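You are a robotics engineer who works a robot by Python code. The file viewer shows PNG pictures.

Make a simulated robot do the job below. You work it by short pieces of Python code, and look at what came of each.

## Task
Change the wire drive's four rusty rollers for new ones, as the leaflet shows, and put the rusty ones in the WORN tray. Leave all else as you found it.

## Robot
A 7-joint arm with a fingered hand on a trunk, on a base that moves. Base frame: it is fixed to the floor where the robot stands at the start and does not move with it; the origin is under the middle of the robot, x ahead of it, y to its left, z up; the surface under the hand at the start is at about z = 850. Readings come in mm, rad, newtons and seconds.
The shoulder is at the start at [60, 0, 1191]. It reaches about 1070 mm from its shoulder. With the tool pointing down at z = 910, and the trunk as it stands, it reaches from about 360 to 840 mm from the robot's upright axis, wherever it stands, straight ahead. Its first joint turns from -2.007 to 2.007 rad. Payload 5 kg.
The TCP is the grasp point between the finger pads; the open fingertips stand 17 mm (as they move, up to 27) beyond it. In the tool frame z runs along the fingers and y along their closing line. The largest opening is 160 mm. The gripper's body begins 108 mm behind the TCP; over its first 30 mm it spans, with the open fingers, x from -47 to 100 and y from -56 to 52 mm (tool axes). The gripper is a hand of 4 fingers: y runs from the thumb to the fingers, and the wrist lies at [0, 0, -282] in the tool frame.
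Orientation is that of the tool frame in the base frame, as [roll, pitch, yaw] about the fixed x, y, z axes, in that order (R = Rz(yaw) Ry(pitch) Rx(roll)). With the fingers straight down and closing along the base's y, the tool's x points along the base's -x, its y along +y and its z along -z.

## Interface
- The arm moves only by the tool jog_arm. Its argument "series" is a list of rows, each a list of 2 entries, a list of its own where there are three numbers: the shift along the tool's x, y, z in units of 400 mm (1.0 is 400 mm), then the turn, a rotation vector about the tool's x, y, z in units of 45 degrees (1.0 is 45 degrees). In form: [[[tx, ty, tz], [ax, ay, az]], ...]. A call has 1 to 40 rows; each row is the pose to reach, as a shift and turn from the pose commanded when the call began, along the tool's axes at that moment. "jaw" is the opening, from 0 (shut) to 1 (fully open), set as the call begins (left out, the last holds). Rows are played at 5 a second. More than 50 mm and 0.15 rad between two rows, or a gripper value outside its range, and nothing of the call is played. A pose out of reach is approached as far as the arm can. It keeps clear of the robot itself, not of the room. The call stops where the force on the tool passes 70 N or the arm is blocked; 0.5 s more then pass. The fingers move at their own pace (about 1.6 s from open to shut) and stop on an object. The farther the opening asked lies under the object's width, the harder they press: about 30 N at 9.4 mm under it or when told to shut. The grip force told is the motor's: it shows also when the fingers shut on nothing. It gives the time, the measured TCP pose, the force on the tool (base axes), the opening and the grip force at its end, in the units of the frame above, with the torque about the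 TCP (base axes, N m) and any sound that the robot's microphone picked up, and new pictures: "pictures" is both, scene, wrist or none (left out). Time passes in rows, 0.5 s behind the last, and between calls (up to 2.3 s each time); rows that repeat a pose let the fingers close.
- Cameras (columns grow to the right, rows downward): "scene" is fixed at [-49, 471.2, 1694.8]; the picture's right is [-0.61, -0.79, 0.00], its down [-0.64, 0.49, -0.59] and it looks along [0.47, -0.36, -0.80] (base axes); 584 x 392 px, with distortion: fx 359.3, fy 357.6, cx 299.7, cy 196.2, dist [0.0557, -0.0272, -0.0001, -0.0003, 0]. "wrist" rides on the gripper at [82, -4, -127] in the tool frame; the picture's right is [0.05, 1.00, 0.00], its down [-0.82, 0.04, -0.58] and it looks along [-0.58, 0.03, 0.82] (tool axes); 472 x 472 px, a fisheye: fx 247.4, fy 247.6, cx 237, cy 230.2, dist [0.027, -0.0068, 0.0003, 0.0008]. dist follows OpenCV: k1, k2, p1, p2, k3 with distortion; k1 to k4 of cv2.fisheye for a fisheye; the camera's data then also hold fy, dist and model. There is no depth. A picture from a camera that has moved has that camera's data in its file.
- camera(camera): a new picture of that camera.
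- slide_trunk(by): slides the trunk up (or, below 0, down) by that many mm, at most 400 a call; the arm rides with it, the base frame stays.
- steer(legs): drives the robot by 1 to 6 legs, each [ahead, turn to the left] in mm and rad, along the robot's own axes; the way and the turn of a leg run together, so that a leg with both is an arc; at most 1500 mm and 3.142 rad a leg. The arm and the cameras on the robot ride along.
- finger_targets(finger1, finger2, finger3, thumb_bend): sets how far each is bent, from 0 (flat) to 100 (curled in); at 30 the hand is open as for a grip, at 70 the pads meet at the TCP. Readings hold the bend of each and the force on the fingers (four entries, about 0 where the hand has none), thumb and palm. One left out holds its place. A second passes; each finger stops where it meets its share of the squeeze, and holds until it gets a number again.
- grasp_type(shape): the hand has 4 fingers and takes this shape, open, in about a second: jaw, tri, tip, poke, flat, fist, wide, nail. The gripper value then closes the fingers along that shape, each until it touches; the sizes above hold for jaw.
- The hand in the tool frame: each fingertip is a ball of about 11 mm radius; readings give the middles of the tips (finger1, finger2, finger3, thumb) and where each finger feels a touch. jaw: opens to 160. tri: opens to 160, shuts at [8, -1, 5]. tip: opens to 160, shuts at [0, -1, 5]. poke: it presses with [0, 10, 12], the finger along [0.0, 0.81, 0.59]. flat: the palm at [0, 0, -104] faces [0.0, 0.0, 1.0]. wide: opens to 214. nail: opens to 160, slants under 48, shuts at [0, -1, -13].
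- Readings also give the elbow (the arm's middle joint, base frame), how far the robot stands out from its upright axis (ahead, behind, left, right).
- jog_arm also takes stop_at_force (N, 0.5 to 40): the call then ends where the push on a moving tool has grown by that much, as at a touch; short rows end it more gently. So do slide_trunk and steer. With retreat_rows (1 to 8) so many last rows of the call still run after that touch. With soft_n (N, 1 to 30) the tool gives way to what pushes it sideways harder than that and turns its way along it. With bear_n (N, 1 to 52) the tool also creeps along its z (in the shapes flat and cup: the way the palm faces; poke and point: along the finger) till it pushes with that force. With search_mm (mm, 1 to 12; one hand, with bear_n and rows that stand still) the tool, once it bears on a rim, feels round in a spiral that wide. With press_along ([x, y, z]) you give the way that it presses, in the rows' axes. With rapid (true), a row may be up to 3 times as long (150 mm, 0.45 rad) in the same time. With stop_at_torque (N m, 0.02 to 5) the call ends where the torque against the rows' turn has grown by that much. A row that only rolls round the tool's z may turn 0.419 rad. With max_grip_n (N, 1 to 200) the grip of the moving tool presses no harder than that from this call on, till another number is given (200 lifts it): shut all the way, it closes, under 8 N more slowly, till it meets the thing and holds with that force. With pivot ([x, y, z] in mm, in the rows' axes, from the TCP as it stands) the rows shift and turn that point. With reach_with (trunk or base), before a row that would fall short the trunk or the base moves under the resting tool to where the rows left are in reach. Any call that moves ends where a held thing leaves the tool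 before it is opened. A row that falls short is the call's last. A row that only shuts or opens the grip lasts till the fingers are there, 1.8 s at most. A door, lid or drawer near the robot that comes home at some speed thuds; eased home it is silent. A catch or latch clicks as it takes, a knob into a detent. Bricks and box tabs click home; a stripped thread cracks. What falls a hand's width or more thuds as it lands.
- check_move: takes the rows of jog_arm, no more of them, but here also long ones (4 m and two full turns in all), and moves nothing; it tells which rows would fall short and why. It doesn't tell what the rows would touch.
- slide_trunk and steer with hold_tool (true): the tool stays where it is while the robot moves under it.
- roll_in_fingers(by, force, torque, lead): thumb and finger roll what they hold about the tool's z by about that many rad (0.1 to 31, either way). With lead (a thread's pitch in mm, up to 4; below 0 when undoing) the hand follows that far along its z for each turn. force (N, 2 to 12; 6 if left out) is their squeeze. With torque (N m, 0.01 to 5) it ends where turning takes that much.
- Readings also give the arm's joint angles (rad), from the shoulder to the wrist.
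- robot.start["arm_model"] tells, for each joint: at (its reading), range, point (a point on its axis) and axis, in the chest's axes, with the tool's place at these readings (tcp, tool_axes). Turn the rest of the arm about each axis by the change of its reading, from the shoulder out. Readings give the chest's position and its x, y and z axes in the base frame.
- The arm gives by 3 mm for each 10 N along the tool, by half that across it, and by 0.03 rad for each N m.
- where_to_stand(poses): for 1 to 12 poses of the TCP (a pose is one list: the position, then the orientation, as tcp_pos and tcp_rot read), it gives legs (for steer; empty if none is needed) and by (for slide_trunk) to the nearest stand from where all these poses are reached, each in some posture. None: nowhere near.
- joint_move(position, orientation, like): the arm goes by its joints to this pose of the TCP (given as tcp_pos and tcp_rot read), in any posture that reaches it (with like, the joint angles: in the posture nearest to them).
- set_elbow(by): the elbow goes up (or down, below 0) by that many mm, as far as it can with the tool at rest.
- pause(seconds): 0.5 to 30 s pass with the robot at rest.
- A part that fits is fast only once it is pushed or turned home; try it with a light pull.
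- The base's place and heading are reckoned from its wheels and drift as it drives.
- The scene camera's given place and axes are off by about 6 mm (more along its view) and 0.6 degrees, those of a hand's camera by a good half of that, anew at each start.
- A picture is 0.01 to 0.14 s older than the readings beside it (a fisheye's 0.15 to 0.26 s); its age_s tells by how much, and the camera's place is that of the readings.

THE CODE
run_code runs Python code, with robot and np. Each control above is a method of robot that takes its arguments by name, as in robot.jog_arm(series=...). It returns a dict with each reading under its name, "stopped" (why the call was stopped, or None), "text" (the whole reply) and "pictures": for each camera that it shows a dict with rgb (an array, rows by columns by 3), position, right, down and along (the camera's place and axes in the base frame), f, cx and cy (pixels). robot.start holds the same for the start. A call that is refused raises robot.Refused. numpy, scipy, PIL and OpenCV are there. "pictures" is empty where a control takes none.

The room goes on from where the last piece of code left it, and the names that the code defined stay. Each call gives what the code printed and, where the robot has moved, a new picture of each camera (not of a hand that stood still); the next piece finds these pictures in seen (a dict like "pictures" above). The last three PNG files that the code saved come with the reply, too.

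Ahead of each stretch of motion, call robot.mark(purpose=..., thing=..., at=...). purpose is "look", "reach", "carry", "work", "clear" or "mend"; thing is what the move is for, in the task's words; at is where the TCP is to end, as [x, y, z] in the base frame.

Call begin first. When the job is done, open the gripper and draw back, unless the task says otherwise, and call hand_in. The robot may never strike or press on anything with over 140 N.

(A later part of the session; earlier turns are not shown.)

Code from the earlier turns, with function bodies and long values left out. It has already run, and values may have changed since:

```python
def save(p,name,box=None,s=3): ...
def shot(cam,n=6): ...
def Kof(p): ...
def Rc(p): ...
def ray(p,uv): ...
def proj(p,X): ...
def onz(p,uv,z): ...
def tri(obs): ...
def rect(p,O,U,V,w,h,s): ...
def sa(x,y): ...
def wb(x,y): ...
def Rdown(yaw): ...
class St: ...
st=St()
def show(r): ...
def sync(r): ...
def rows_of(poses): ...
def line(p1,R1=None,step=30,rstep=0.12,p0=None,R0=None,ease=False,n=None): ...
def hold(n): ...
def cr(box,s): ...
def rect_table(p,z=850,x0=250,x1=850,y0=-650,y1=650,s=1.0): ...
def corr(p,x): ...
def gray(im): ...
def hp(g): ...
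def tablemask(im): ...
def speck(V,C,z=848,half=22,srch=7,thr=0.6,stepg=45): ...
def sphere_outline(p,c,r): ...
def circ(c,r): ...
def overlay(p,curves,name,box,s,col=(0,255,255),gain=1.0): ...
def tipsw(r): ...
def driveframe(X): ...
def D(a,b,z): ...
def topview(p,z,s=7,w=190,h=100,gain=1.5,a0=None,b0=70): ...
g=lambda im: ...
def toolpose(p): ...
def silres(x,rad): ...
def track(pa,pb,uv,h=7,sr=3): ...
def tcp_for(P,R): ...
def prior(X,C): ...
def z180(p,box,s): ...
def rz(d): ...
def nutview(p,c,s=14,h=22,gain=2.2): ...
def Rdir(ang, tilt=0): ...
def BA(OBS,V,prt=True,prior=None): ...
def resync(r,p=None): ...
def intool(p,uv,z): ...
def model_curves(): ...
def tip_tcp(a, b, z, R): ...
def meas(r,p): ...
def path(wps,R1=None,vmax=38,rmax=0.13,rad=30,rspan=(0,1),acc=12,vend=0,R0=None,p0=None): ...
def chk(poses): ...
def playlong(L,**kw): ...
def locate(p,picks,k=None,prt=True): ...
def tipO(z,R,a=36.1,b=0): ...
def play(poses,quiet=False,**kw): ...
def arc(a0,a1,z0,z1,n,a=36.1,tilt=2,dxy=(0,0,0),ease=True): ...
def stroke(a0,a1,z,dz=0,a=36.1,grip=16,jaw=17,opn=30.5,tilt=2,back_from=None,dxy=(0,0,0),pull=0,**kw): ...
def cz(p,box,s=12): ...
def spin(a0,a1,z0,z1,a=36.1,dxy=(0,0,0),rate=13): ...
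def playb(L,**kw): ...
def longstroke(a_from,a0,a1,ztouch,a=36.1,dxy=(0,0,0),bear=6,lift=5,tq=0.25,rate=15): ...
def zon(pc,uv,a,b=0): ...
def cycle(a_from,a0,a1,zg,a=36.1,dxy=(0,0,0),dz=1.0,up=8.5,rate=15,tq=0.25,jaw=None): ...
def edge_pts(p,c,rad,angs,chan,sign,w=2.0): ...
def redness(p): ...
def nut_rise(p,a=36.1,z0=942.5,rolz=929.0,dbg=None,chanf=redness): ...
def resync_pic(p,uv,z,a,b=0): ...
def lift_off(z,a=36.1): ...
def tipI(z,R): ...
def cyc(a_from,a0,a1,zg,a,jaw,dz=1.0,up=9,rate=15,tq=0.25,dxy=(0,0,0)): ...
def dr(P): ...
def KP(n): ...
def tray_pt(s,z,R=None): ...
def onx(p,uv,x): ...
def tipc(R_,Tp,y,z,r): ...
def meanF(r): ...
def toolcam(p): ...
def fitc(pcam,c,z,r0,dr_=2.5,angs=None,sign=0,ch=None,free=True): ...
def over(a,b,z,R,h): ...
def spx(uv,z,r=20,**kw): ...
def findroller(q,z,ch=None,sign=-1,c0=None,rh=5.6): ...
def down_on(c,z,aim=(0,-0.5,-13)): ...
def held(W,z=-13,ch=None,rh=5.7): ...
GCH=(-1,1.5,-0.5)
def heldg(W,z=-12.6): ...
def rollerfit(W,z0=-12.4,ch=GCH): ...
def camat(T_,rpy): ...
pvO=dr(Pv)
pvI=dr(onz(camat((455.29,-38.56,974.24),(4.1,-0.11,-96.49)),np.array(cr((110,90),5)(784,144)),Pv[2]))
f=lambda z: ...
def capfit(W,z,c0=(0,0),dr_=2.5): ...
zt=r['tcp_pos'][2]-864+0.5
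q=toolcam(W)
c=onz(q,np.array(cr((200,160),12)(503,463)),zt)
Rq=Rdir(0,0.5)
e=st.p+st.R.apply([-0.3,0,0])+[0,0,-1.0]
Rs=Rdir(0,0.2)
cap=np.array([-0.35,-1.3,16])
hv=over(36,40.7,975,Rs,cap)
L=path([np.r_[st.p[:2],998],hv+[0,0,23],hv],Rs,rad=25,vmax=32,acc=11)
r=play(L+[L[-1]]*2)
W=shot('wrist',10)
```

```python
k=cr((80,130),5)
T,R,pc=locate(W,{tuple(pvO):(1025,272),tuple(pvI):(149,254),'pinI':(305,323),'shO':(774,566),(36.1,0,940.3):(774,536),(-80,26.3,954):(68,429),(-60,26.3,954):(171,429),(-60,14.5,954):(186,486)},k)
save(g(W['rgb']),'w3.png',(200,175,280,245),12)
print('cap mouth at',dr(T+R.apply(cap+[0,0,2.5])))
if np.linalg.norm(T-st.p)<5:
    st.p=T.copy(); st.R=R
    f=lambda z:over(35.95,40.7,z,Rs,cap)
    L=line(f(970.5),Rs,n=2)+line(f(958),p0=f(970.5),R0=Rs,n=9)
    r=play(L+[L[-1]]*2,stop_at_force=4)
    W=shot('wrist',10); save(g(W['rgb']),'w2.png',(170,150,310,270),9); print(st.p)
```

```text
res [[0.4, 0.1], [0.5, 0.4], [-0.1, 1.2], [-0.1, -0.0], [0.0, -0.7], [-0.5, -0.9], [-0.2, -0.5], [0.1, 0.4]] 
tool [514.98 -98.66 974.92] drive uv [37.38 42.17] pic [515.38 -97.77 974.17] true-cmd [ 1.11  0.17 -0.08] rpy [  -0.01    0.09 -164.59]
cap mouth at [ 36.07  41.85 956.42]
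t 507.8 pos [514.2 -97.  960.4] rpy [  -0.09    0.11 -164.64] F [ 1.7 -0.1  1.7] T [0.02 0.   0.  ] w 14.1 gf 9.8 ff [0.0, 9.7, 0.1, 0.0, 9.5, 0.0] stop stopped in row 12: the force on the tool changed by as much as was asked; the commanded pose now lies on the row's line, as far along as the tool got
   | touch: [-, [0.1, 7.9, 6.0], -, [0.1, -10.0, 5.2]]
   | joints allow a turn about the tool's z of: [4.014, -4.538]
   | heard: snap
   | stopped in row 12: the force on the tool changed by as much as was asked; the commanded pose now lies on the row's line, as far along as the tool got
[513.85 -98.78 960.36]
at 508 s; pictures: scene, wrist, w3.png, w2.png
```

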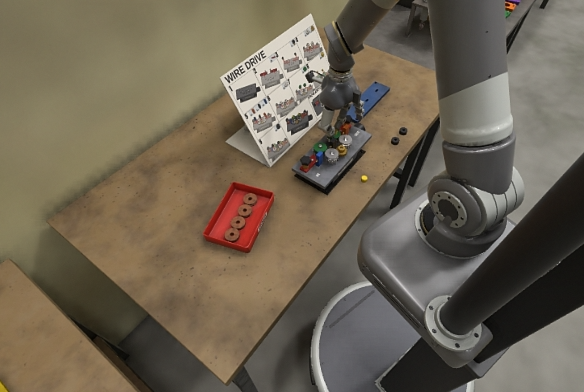

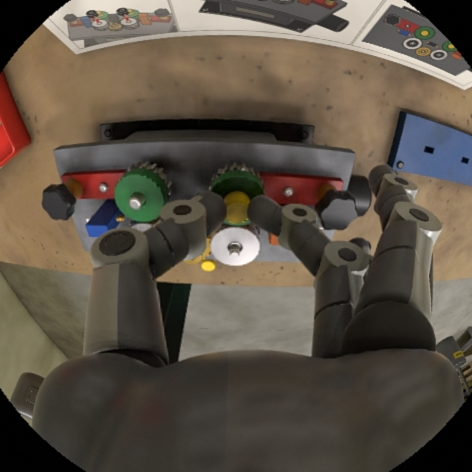

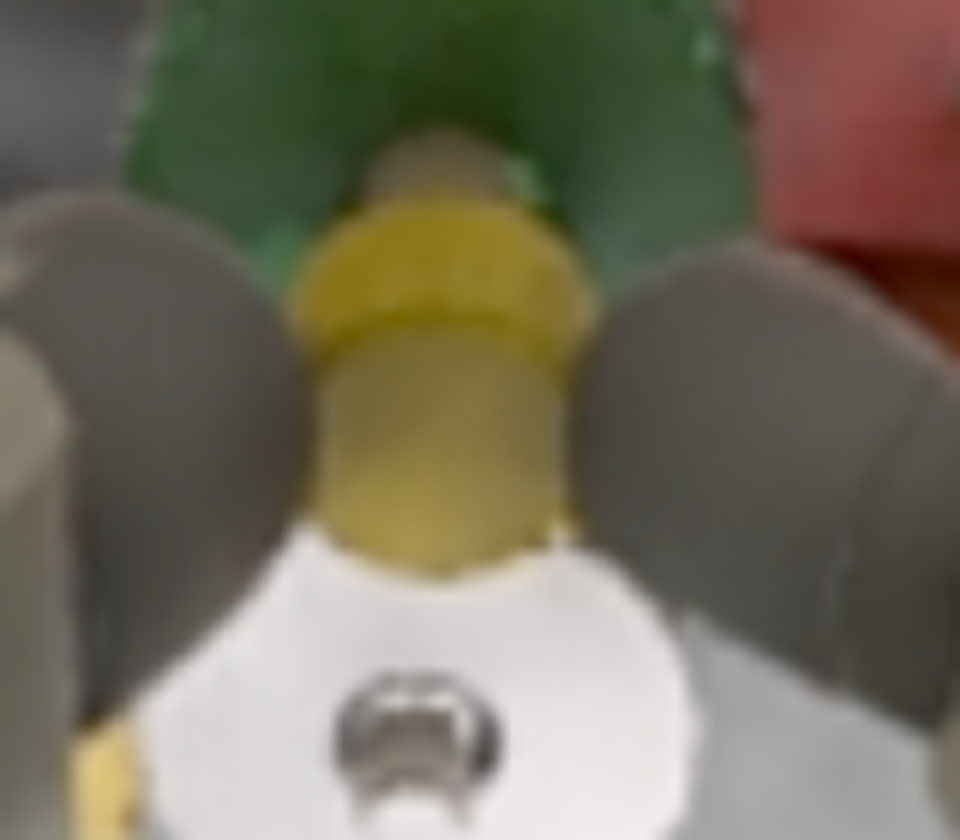

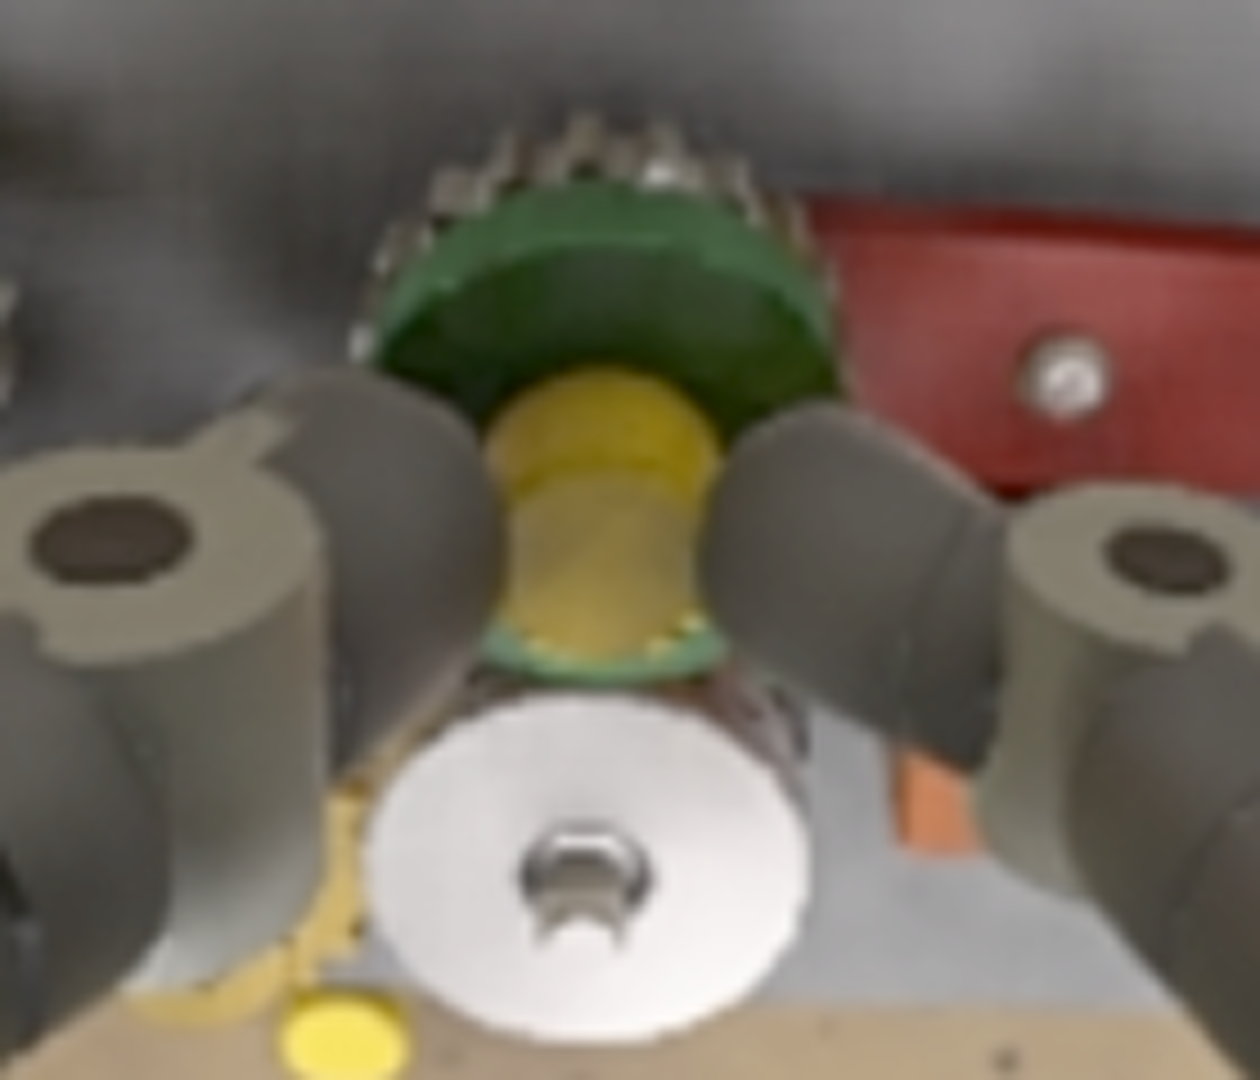

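```python
robot.mark(purpose='work',thing='yellow cap on the OUT pin: press home, light pull',at=st.p.round(1).tolist())
z0=st.p.copy()
r=play(line(z0+[0,0,-2.6],n=2)+[(z0+[0,0,-2.6],st.R)]*2)
r=play(line(z0+[0,0,2.2],n=3)+[(z0+[0,0,2.2],st.R)]*3)
W=shot('wrist',8); save(g(W['rgb']),'w2.png',(170,150,310,270),9)
```

```text
t 508.6 pos [513.4 -97.6 959.1] rpy [   0.03    0.23 -164.64] F [1.5 0.5 7.8] T [-0.01 -0.01  0.03] w 13.9 gf 9.7 ff [0.0, 12.4, 0.1, 0.0, 11.7, 0.0] stop None
   | mean force: [0.37, 0.79, 7.93]
   | touch: [-, [-1.1, 9.0, 7.9], -, [0.2, -9.8, 4.8]]
   | joints allow a turn about the tool's z of: [4.014, -4.538]
t 510.1 pos [513.2 -96.6 962.2] rpy [  -0.09    0.11 -164.64] F [ 2.6  1.  -2.1] T [ 0.   -0.01 -0.01] w 13.6 gf 9.8 ff [0.0, 8.6, 0.0, 0.0, 8.1, 0.0] stop None
   | mean force: [1.87, -0.5, -0.96]
   | touch: [-, [0.0, 7.9, 5.6], -, [0.4, -10.7, 6.2]]
   | joints allow a turn about the tool's z of: [4.014, -4.538]
at 510 s; pictures: scene, wrist, w2.png
```

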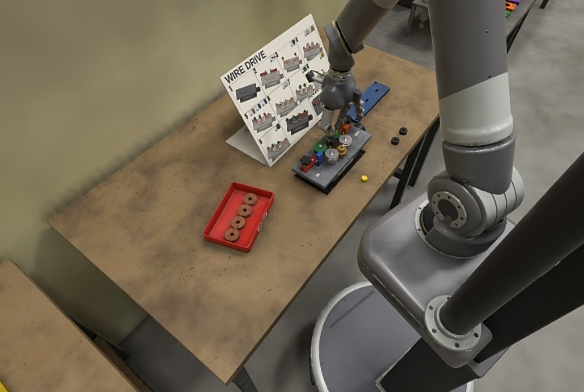

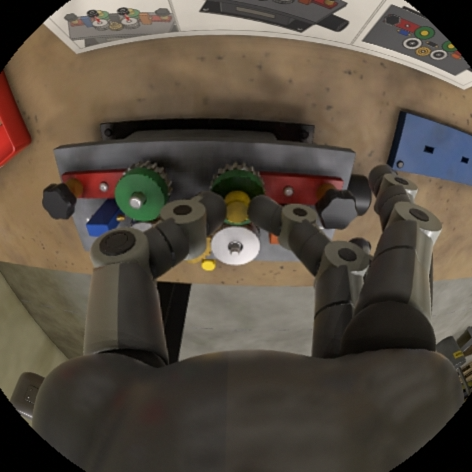

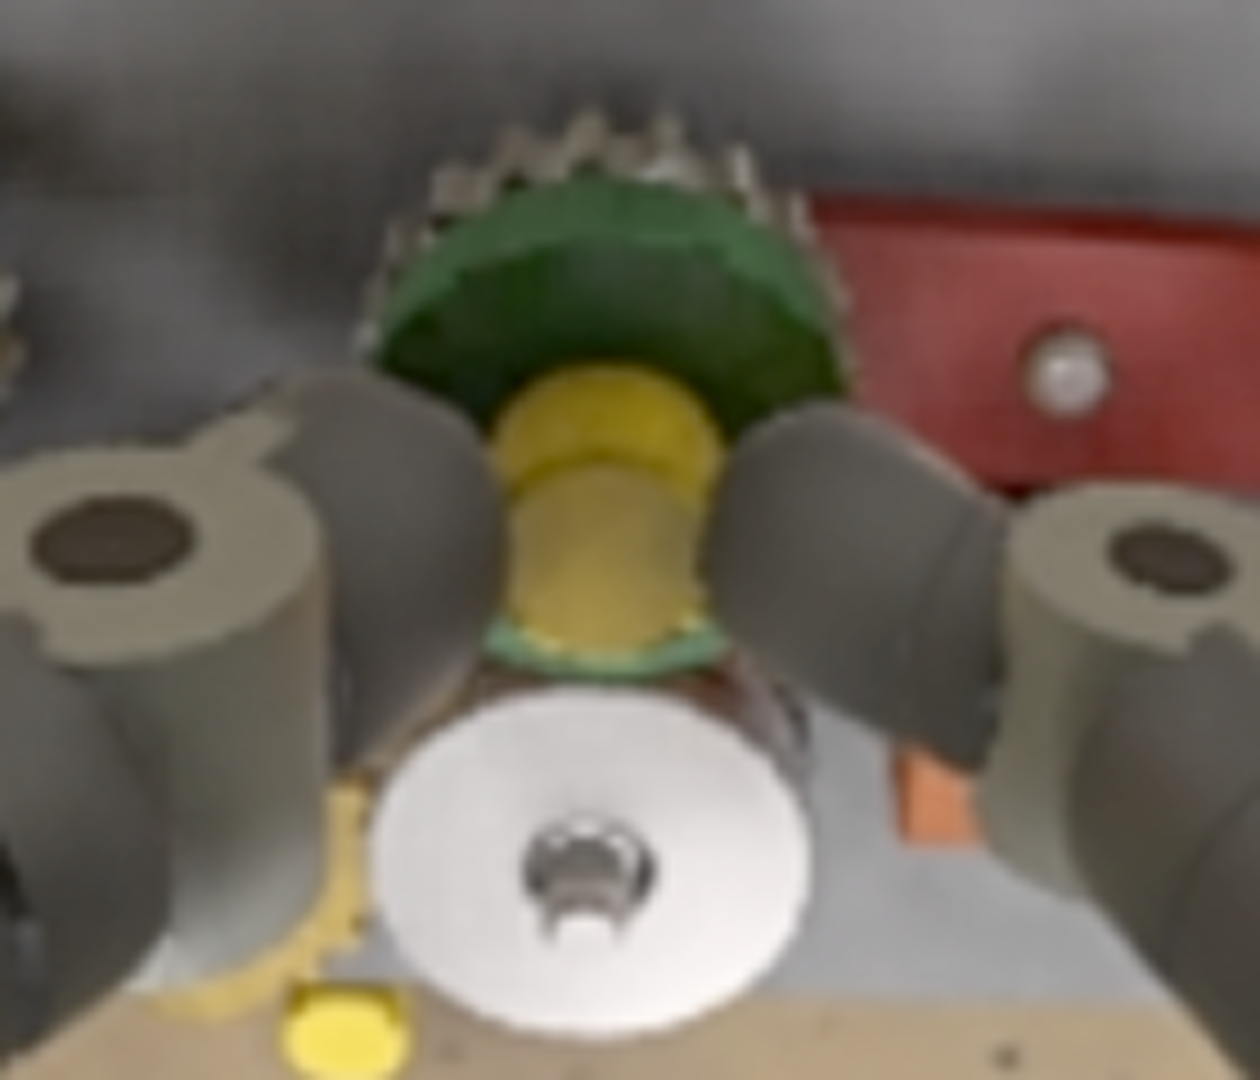

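```python
r=play([(z0+[0.3,0,3.5],st.R)]*3)
okc=meanF(r)[2]<-1.8 and 'heard' not in r['text']
print(okc)
W=shot('wrist',6); save(g(W['rgb']),'w2.png',(170,150,310,270),9)
```

```text
t 510.7 pos [513.4 -96.6 962.7] rpy [  -0.09    0.11 -164.64] F [ 0.8 -0.1 -4.3] T [ 0.   -0.03  0.01] w 13.5 gf 10.0 ff [0.1, 8.0, 0.1, 0.0, 7.1, 0.0] stop None
   | mean force: [1.25, 0.21, -3.67]
   | touch: [-, [0.2, 8.2, 6.5], -, [0.0, -9.5, 6.8]]
   | joints allow a turn about the tool's z of: [4.014, -4.538]
True
at 511 s; pictures: scene, wrist, w2.png
```

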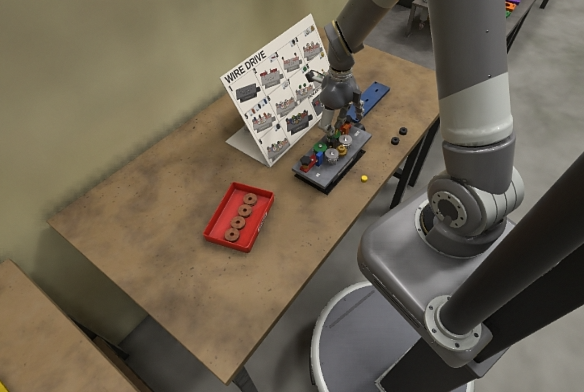

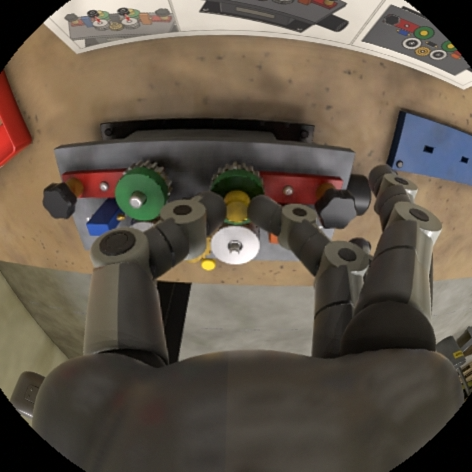

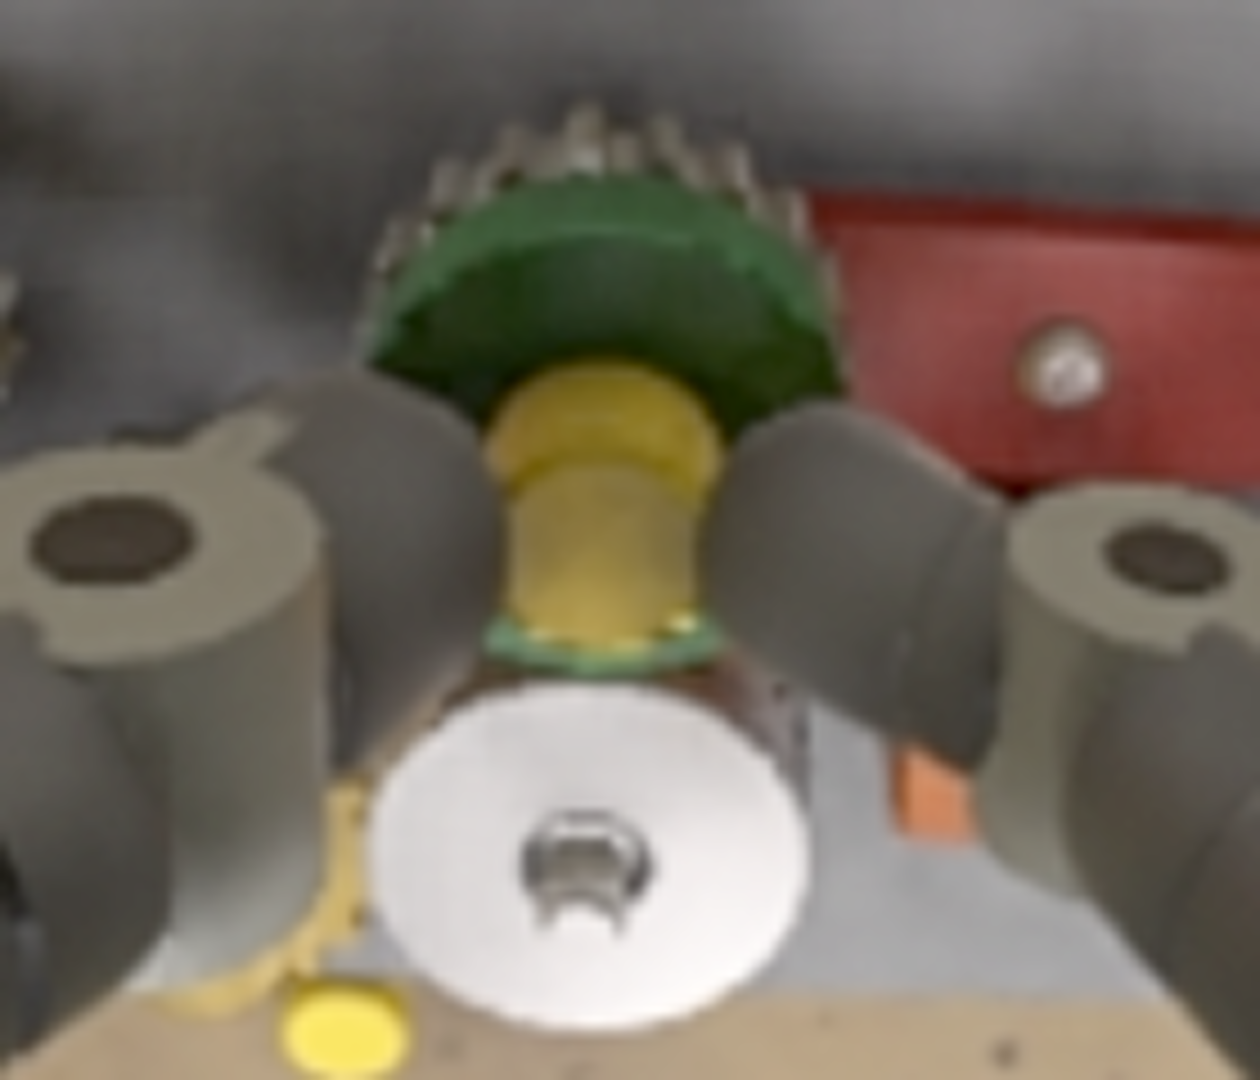

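```python
robot.mark(purpose='clear',thing='yellow cap on the OUT pin',at=(st.p+[0,0,30]).round(1).tolist())
r=play([(z0+[0,0,2],st.R)]*2,jaw=25/160,quiet=True)
yI=np.array([370.3,-102.5,0]); Rq=Rdir(0,0.3)
robot.mark(purpose='reach',thing='yellow cap for the IN pin',at=(yI+[0,0,868]).tolist())
L=path([np.r_[st.p[:2],992],yI+[0,0,985],yI+[0,0,890]],Rq,rad=26,vmax=32,acc=11)
r=play(L+[L[-1]]*2)
W=shot('wrist',8); save(g(W['rgb']),'w.png',None,2); save(g(W['rgb']),'w2.png',(200,160,280,230),12)
```

```text
t 511.6 pos [513.5 -97.6 961.7] F [-0.5 -1.2 -0.3] Tz 0.0 w 20.6 ff [0.0, 0.1, 0.1, 0.0, 0.0, 0.0] None None []
t 514.3 pos [ 370.5 -100.5  889.2] rpy [  -0.09    0.11 -164.64] F [ 0.1 -0.5 -0.4] T [0.05 0.02 0.04] w 23.4 gf 0.0 ff [0.0, 0.1, 0.0, 0.0, 0.0, 0.1] stop None
   | mean force: [-0.08, -0.4, 0.39]
   | joints allow a turn about the tool's z of: [3.665, -4.887]
at 514 s; pictures: scene, wrist, w.png, w2.png
```

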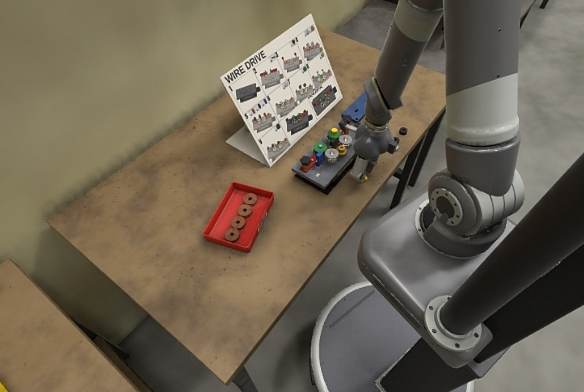

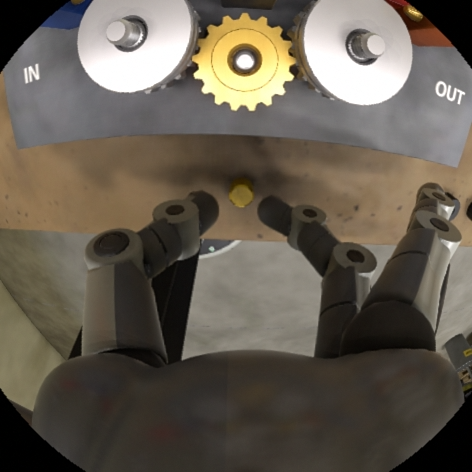

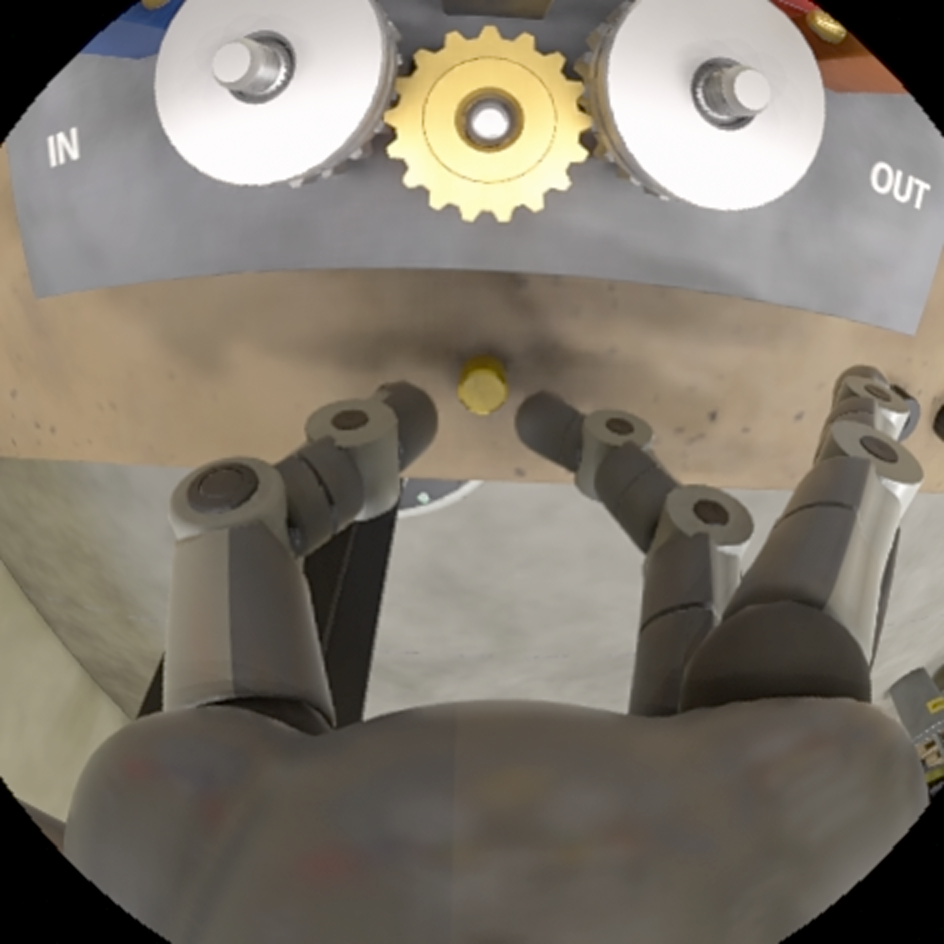

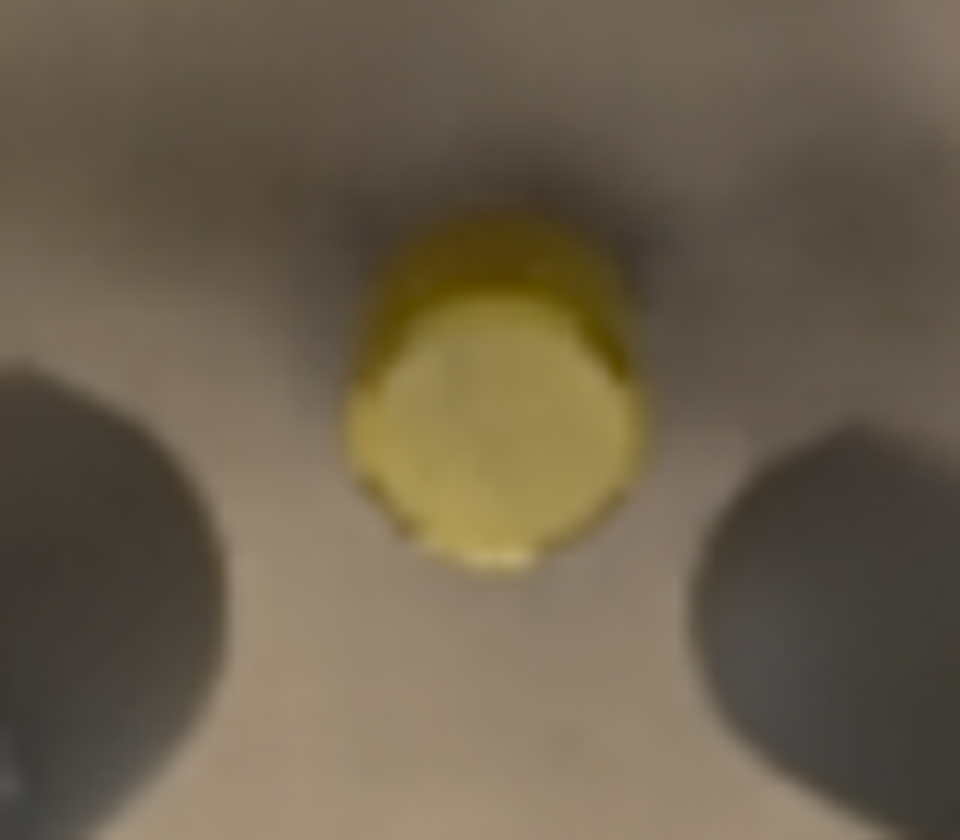

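```python
zt=r['tcp_pos'][2]-864+0.5
q=toolcam(W); c=onz(q,np.array(cr((200,160),12)(497,434)),zt); print(c,capfit(W,zt,c[:2]))
Rq=Rdir(0,0.2)
e=st.p+st.R.apply(c)-Rq.apply([0,-0.3,4])
r=play(line(np.r_[e[:2],876],Rq,n=3,ease=True),quiet=True)
r=play(line(np.r_[e[:2],863.5],n=6),stop_at_force=2.5)
W=shot('wrist',8); c=capfit(W,4.3); print(c,r['fingertips'])
if r['stopped'] and r['tcp_pos'][2]<872 and np.linalg.norm(c[:2])<2:
    e=st.p+st.R.apply([c[0],0,0])+[0,0,-1.0]
    r=play([(e,st.R)]*5,jaw=6/160,max_grip_n=10)
    robot.mark(purpose='carry',thing='yellow cap to the IN pin',at=D(-36,40.7,960).round(1).tolist())
    r=play(line(st.p+[0,0,24],n=4)+[(st.p+[0,0,24],st.R)],quiet=True)
    W=shot('wrist',8); print(capfit(W,4.3),r['fingertips'])
save(g(W['rgb']),'w2.png',(200,175,280,245),12)
```

```text
[ 0.65  2.01 25.7 ] [0.93 1.64 8.2  0.51]
t 515.3 pos [ 370.8 -102.4  874.2] F [-1.  -0.1  0.6] Tz 0.03 w 23.4 ff [0.0, 0.1, 0.2, 0.0, 0.0, 0.0] None None []
t 516.9 pos [ 372.7 -103.2  868.8] rpy [  -0.09    0.11 -164.64] F [0.8 0.1 0. ] T [-0.01 -0.01 -0.02] w 24.4 gf 0.0 ff [0.0, 0.3, 0.0, 0.1, 0.1, 0.0] stop stopped in row 5: the force on the tool changed by as much as was asked; the commanded pose now lies on the row's line, as far along as the tool got
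   | joints allow a turn about the tool's z of: [3.491, -4.887]
   | stopped in row 5: the force on the tool changed by as much as was asked; the commanded pose now lies on the row's line, as far along as the tool got
[-0.16 -0.73  8.03  0.37] [[30.2, 123.8, -15.6], [0.4, 23.0, 6.2], [-30.5, 124.9, -15.4], [0.1, -26.5, 4.6]]
t 518.3 pos [ 372.1 -101.3  869.4] rpy [  -0.15    0.11 -164.64] F [0.3 1.2 2.6] T [0.06 0.04 0.01] w 15.4 gf 10.3 ff [0.0, 8.5, 0.0, 0.0, 11.0, 0.0] stop None
   | mean force: [-0.01, 0.54, 3.17]
   | touch: [-, [-0.2, 8.0, 6.2], -, [-0.2, -11.6, 7.6]]
   | joints allow a turn about the tool's z of: [3.491, -4.887]
t 519.6 pos [ 372.  -102.4  892.3] F [-0.1 -0.2  0.6] Tz 0.01 w 14.7 ff [0.0, 8.8, 0.0, 0.0, 8.7, 0.0] [None, [-0.2, 7.4, 6.4], None, [0.0, -10.7, 5.7]] None []
[ 0.4  -0.76  7.37  0.2 ] [[29.8, 96.1, 4.0], [-0.1, 16.5, 6.0], [-29.8, 94.5, 3.4], [0.0, -20.6, 3.9]]
at 520 s; pictures: scene, wrist, w2.png
```

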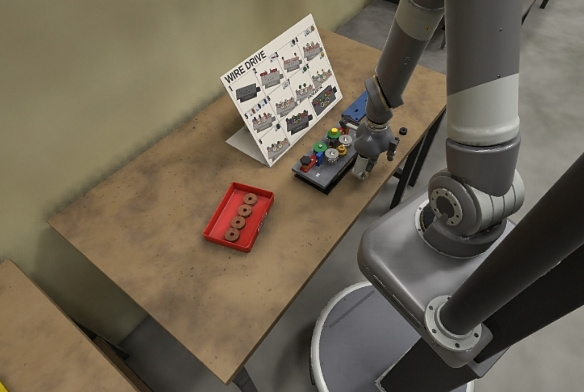

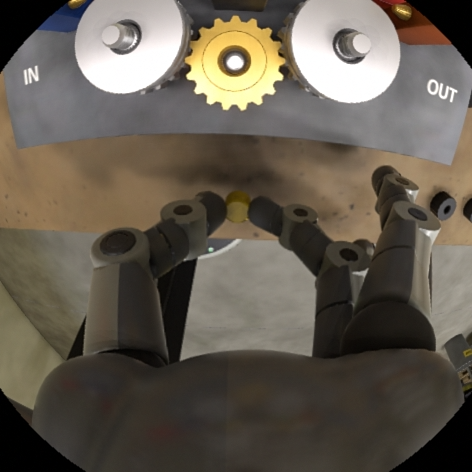

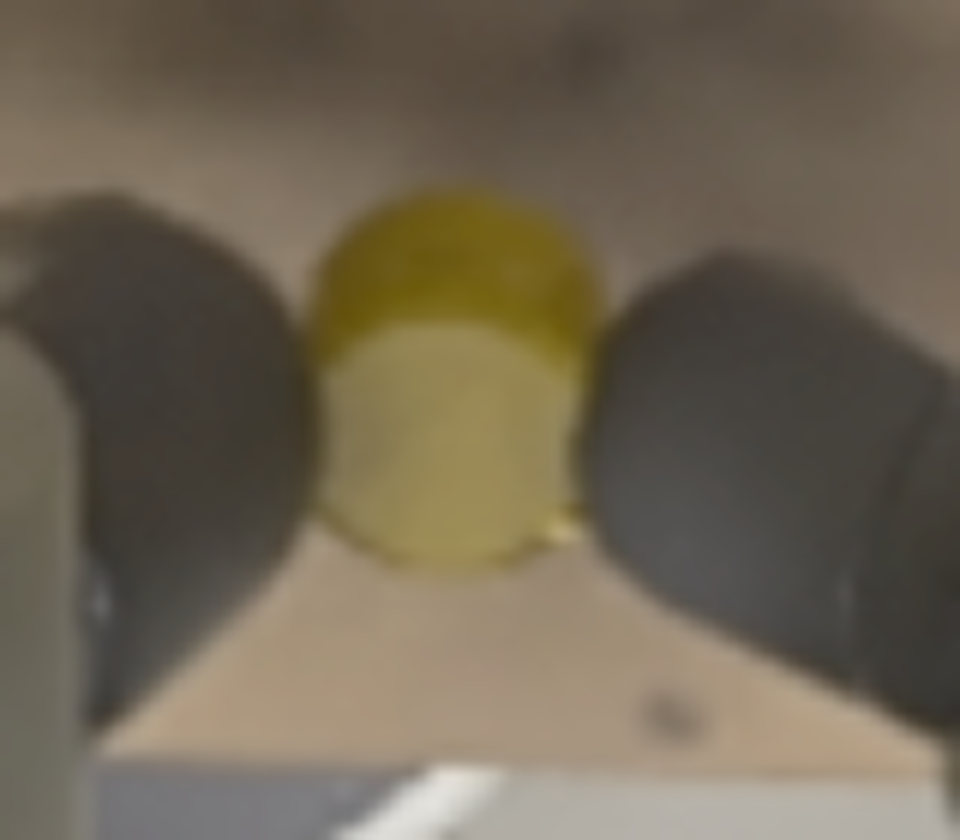

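```python
Rs=Rdir(85,0); cap=np.array([0.3,-0.75,16])
hv=over(-36,40.7,975,Rs,cap)
L=path([np.r_[st.p[:2],1000],hv+[0,0,25],hv],Rs,rad=25,vmax=32,acc=11,rspan=(0.3,0.92),rmax=0.14)
r=play(L+[L[-1]]*2)
W=shot('wrist',10); save(g(W['rgb']),'w2.png',(110,70,350,310),5); save(g(W['rgb']),'w3.png',(200,175,280,245),12)
```

```text
t 523.5 pos [494.3 -27.9 975.7] rpy [  0.09   0.29 -79.9 ] F [-0.5 -1.2  0.4] T [0.01 0.01 0.01] w 13.6 gf 10.1 ff [0.0, 8.3, 0.0, 0.0, 7.9, 0.0] stop None
   | mean force: [0.23, -0.53, -0.48]
   | touch: [-, [1.0, 9.4, 5.8], -, [0.2, -8.6, 6.1]]
   | joints allow a turn about the tool's z of: [5.411, -3.142]
at 524 s; pictures: scene, wrist, w2.png, w3.png
```

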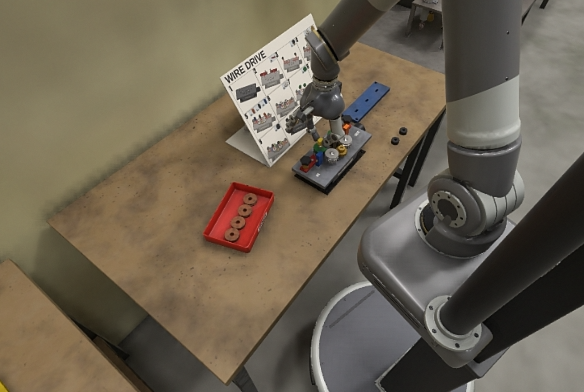

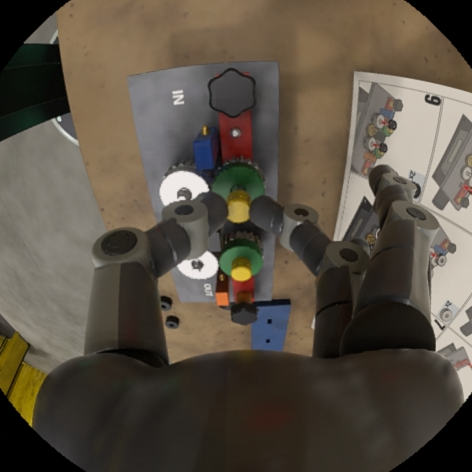

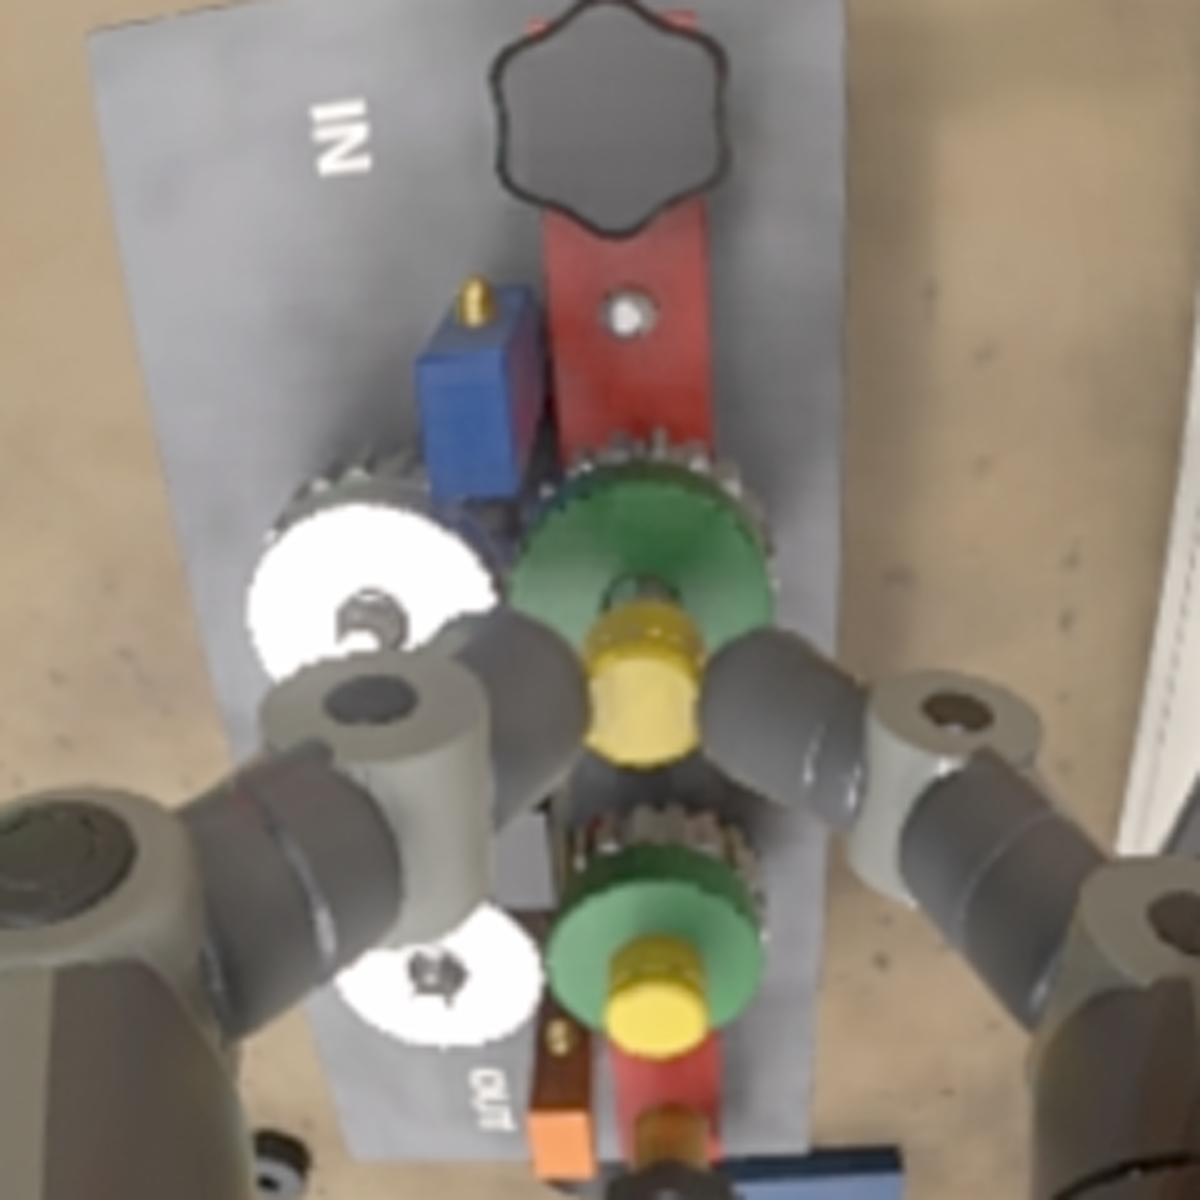

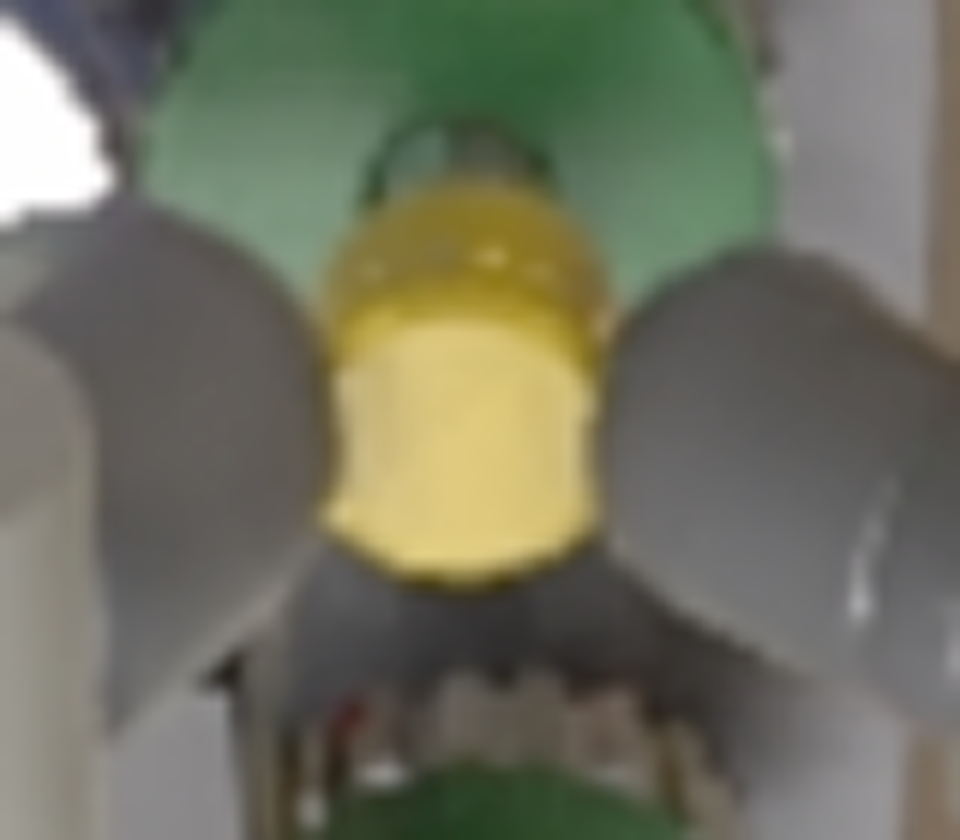

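```python
k=cr((110,70),5)
T,R,pc=locate(W,{'IN':(340,137),tuple(pvI):(629,314),(-80,14.5,954):(417,360),(-80,26.3,954):(504,349),(-60,26.3,954):(517,495),'yelO':(657,1020),'OUT':(492,1100),(36.1,0,940.3):(437,973),(-36.1,0,940.3):(372,623)},k)
c=onz(toolcam(W),np.array(cr((200,175),12)(467,447)),4.3); print(c)
cap=np.array([c[0]+0.1,c[1],16]); print('cap mouth at',dr(T+R.apply(cap+[0,0,2.5])))
gc=fitc(pc,D(-36,40.7,0)[:2],940.4,19.9,ch=GCH,sign=-1,free=False,angs=np.r_[np.arange(5,40,4),np.arange(170,200,4)]); print('green',dr(np.r_[gc[:2],940]))
if np.linalg.norm(T-st.p)<5:
    st.p=T.copy(); st.R=R
    f=lambda z:over(-36,40.7,z,Rs,cap)
    L=line(f(970.5),Rs,n=2)+line(f(957.5),p0=f(970.5),R0=Rs,n=9)
    r=play(L+[L[-1]]*2,stop_at_force=5)
    W=shot('wrist',10); save(g(W['rgb']),'w2.png',(160,140,320,300),8); print(st.p)
```

```text
res [[-0.1, 0.1], [-0.4, 0.4], [-0.8, -0.6], [0.3, 0.2], [0.5, 0.4], [0.5, 0.1], [-0.4, 0.0], [0.2, -0.3], [-0.0, -0.3]] 
tool [494.59 -28.09 974.65] drive uv [-36.08  41.35] pic [495.48 -27.13 974.57] true-cmd [-0.19  0.41 -0.35] rpy [ -0.11   0.28 -79.73]
[0.11 0.26 4.3 ]
cap mouth at [-36.36  41.6  956.15]
green [-35.99  40.91 940.  ]
t 526.4 pos [494.2 -26.6 958.8] rpy [  0.49   0.   -79.33] F [-1.   1.3  2.5] T [ 0.05 -0.01  0.03] w 13.8 gf 10.2 ff [0.0, 9.1, 0.1, 0.1, 8.9, 0.0] stop stopped in row 12: the force on the tool changed by as much as was asked; the commanded pose now lies on the row's line, as far along as the tool got
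   | touch: [-, [-0.3, 9.7, 6.3], -, [0.2, -8.7, 5.9]]
   | joints allow a turn about the tool's z of: [5.236, -3.142]
   | heard: snap
   | stopped in row 12: the force on the tool changed by as much as was asked; the commanded pose now lies on the row's line, as far along as the tool got
[493.77 -28.59 958.8 ]
at 526 s; pictures: scene, wrist, w2.png
```

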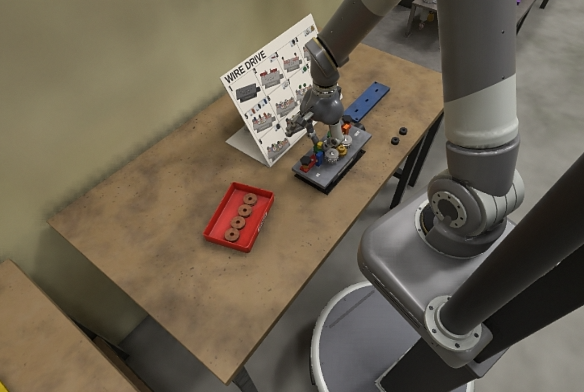

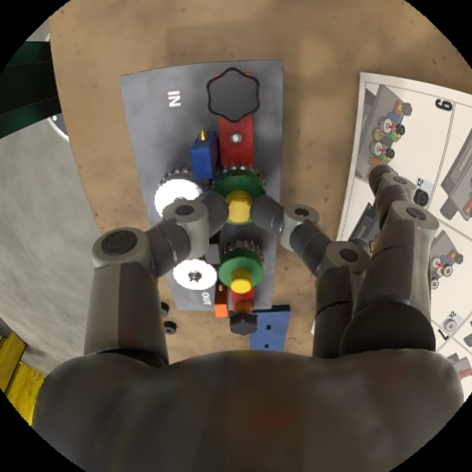

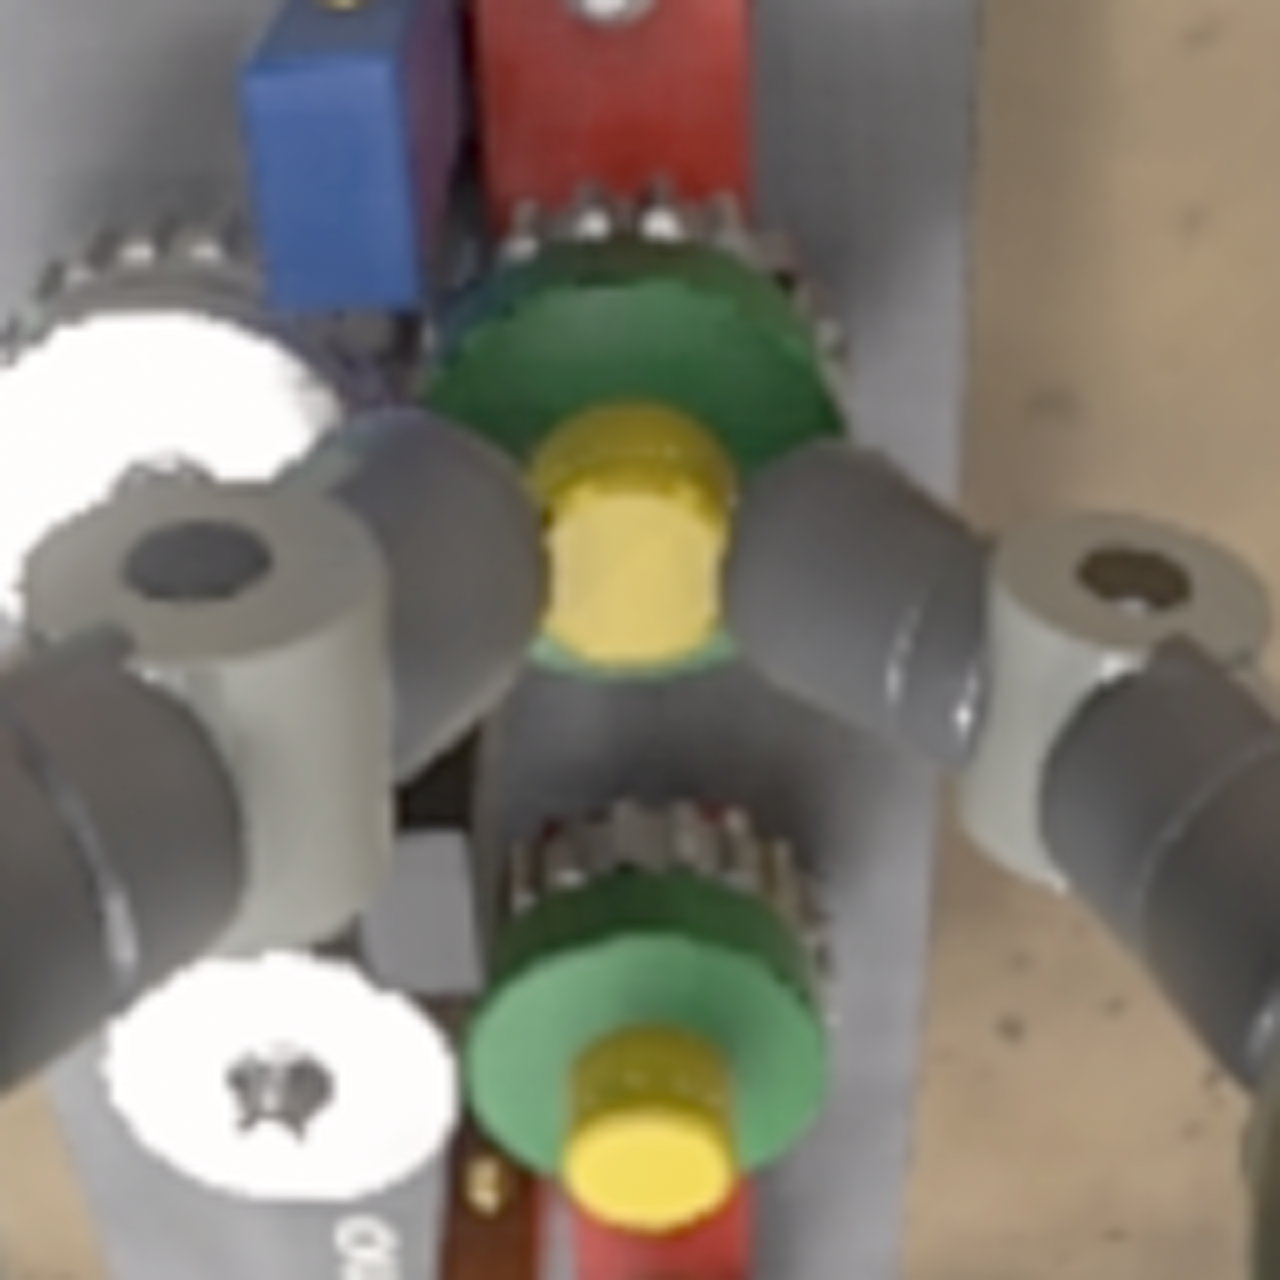

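```python
robot.mark(purpose='work',thing='yellow cap on the IN pin: press home, light pull',at=st.p.round(1).tolist())
z0=st.p.copy()
r=play(line(z0+[0,0,-2.2],n=2)+[(z0+[0,0,-2.2],st.R)]*2)
r=play(line(z0+[0,0,3.6],n=4)+[(z0+[0,0,3.6],st.R)]*3)
W=shot('wrist',8); save(g(W['rgb']),'w2.png',(160,140,320,300),8)
```

```text
t 527.3 pos [494.1 -26.8 958.3] rpy [  0.49  -0.06 -79.33] F [0.4 1.6 6.3] T [0.01 0.03 0.04] w 13.9 gf 10.1 ff [0.0, 10.3, 0.0, 0.1, 10.8, 0.0] stop None
   | mean force: [-0.66, 1.19, 5.19]
   | touch: [-, [0.2, 8.6, 7.4], -, [-1.1, -10.8, 6.0]]
   | joints allow a turn about the tool's z of: [5.236, -3.142]
t 528.8 pos [494.1 -25.6 963. ] rpy [  0.38   0.   -79.33] F [-0.3 -0.1 -4.5] T [0.01 0.02 0.  ] w 13.2 gf 10.1 ff [0.0, 7.5, 0.1, 0.1, 6.4, 0.0] stop None
   | mean force: [-0.25, 0.73, -4.39]
   | touch: [-, [-0.8, 8.8, 7.1], -, [-0.5, -9.0, 6.7]]
   | joints allow a turn about the tool's z of: [5.236, -3.142]
at 529 s; pictures: scene, wrist, w2.png
```

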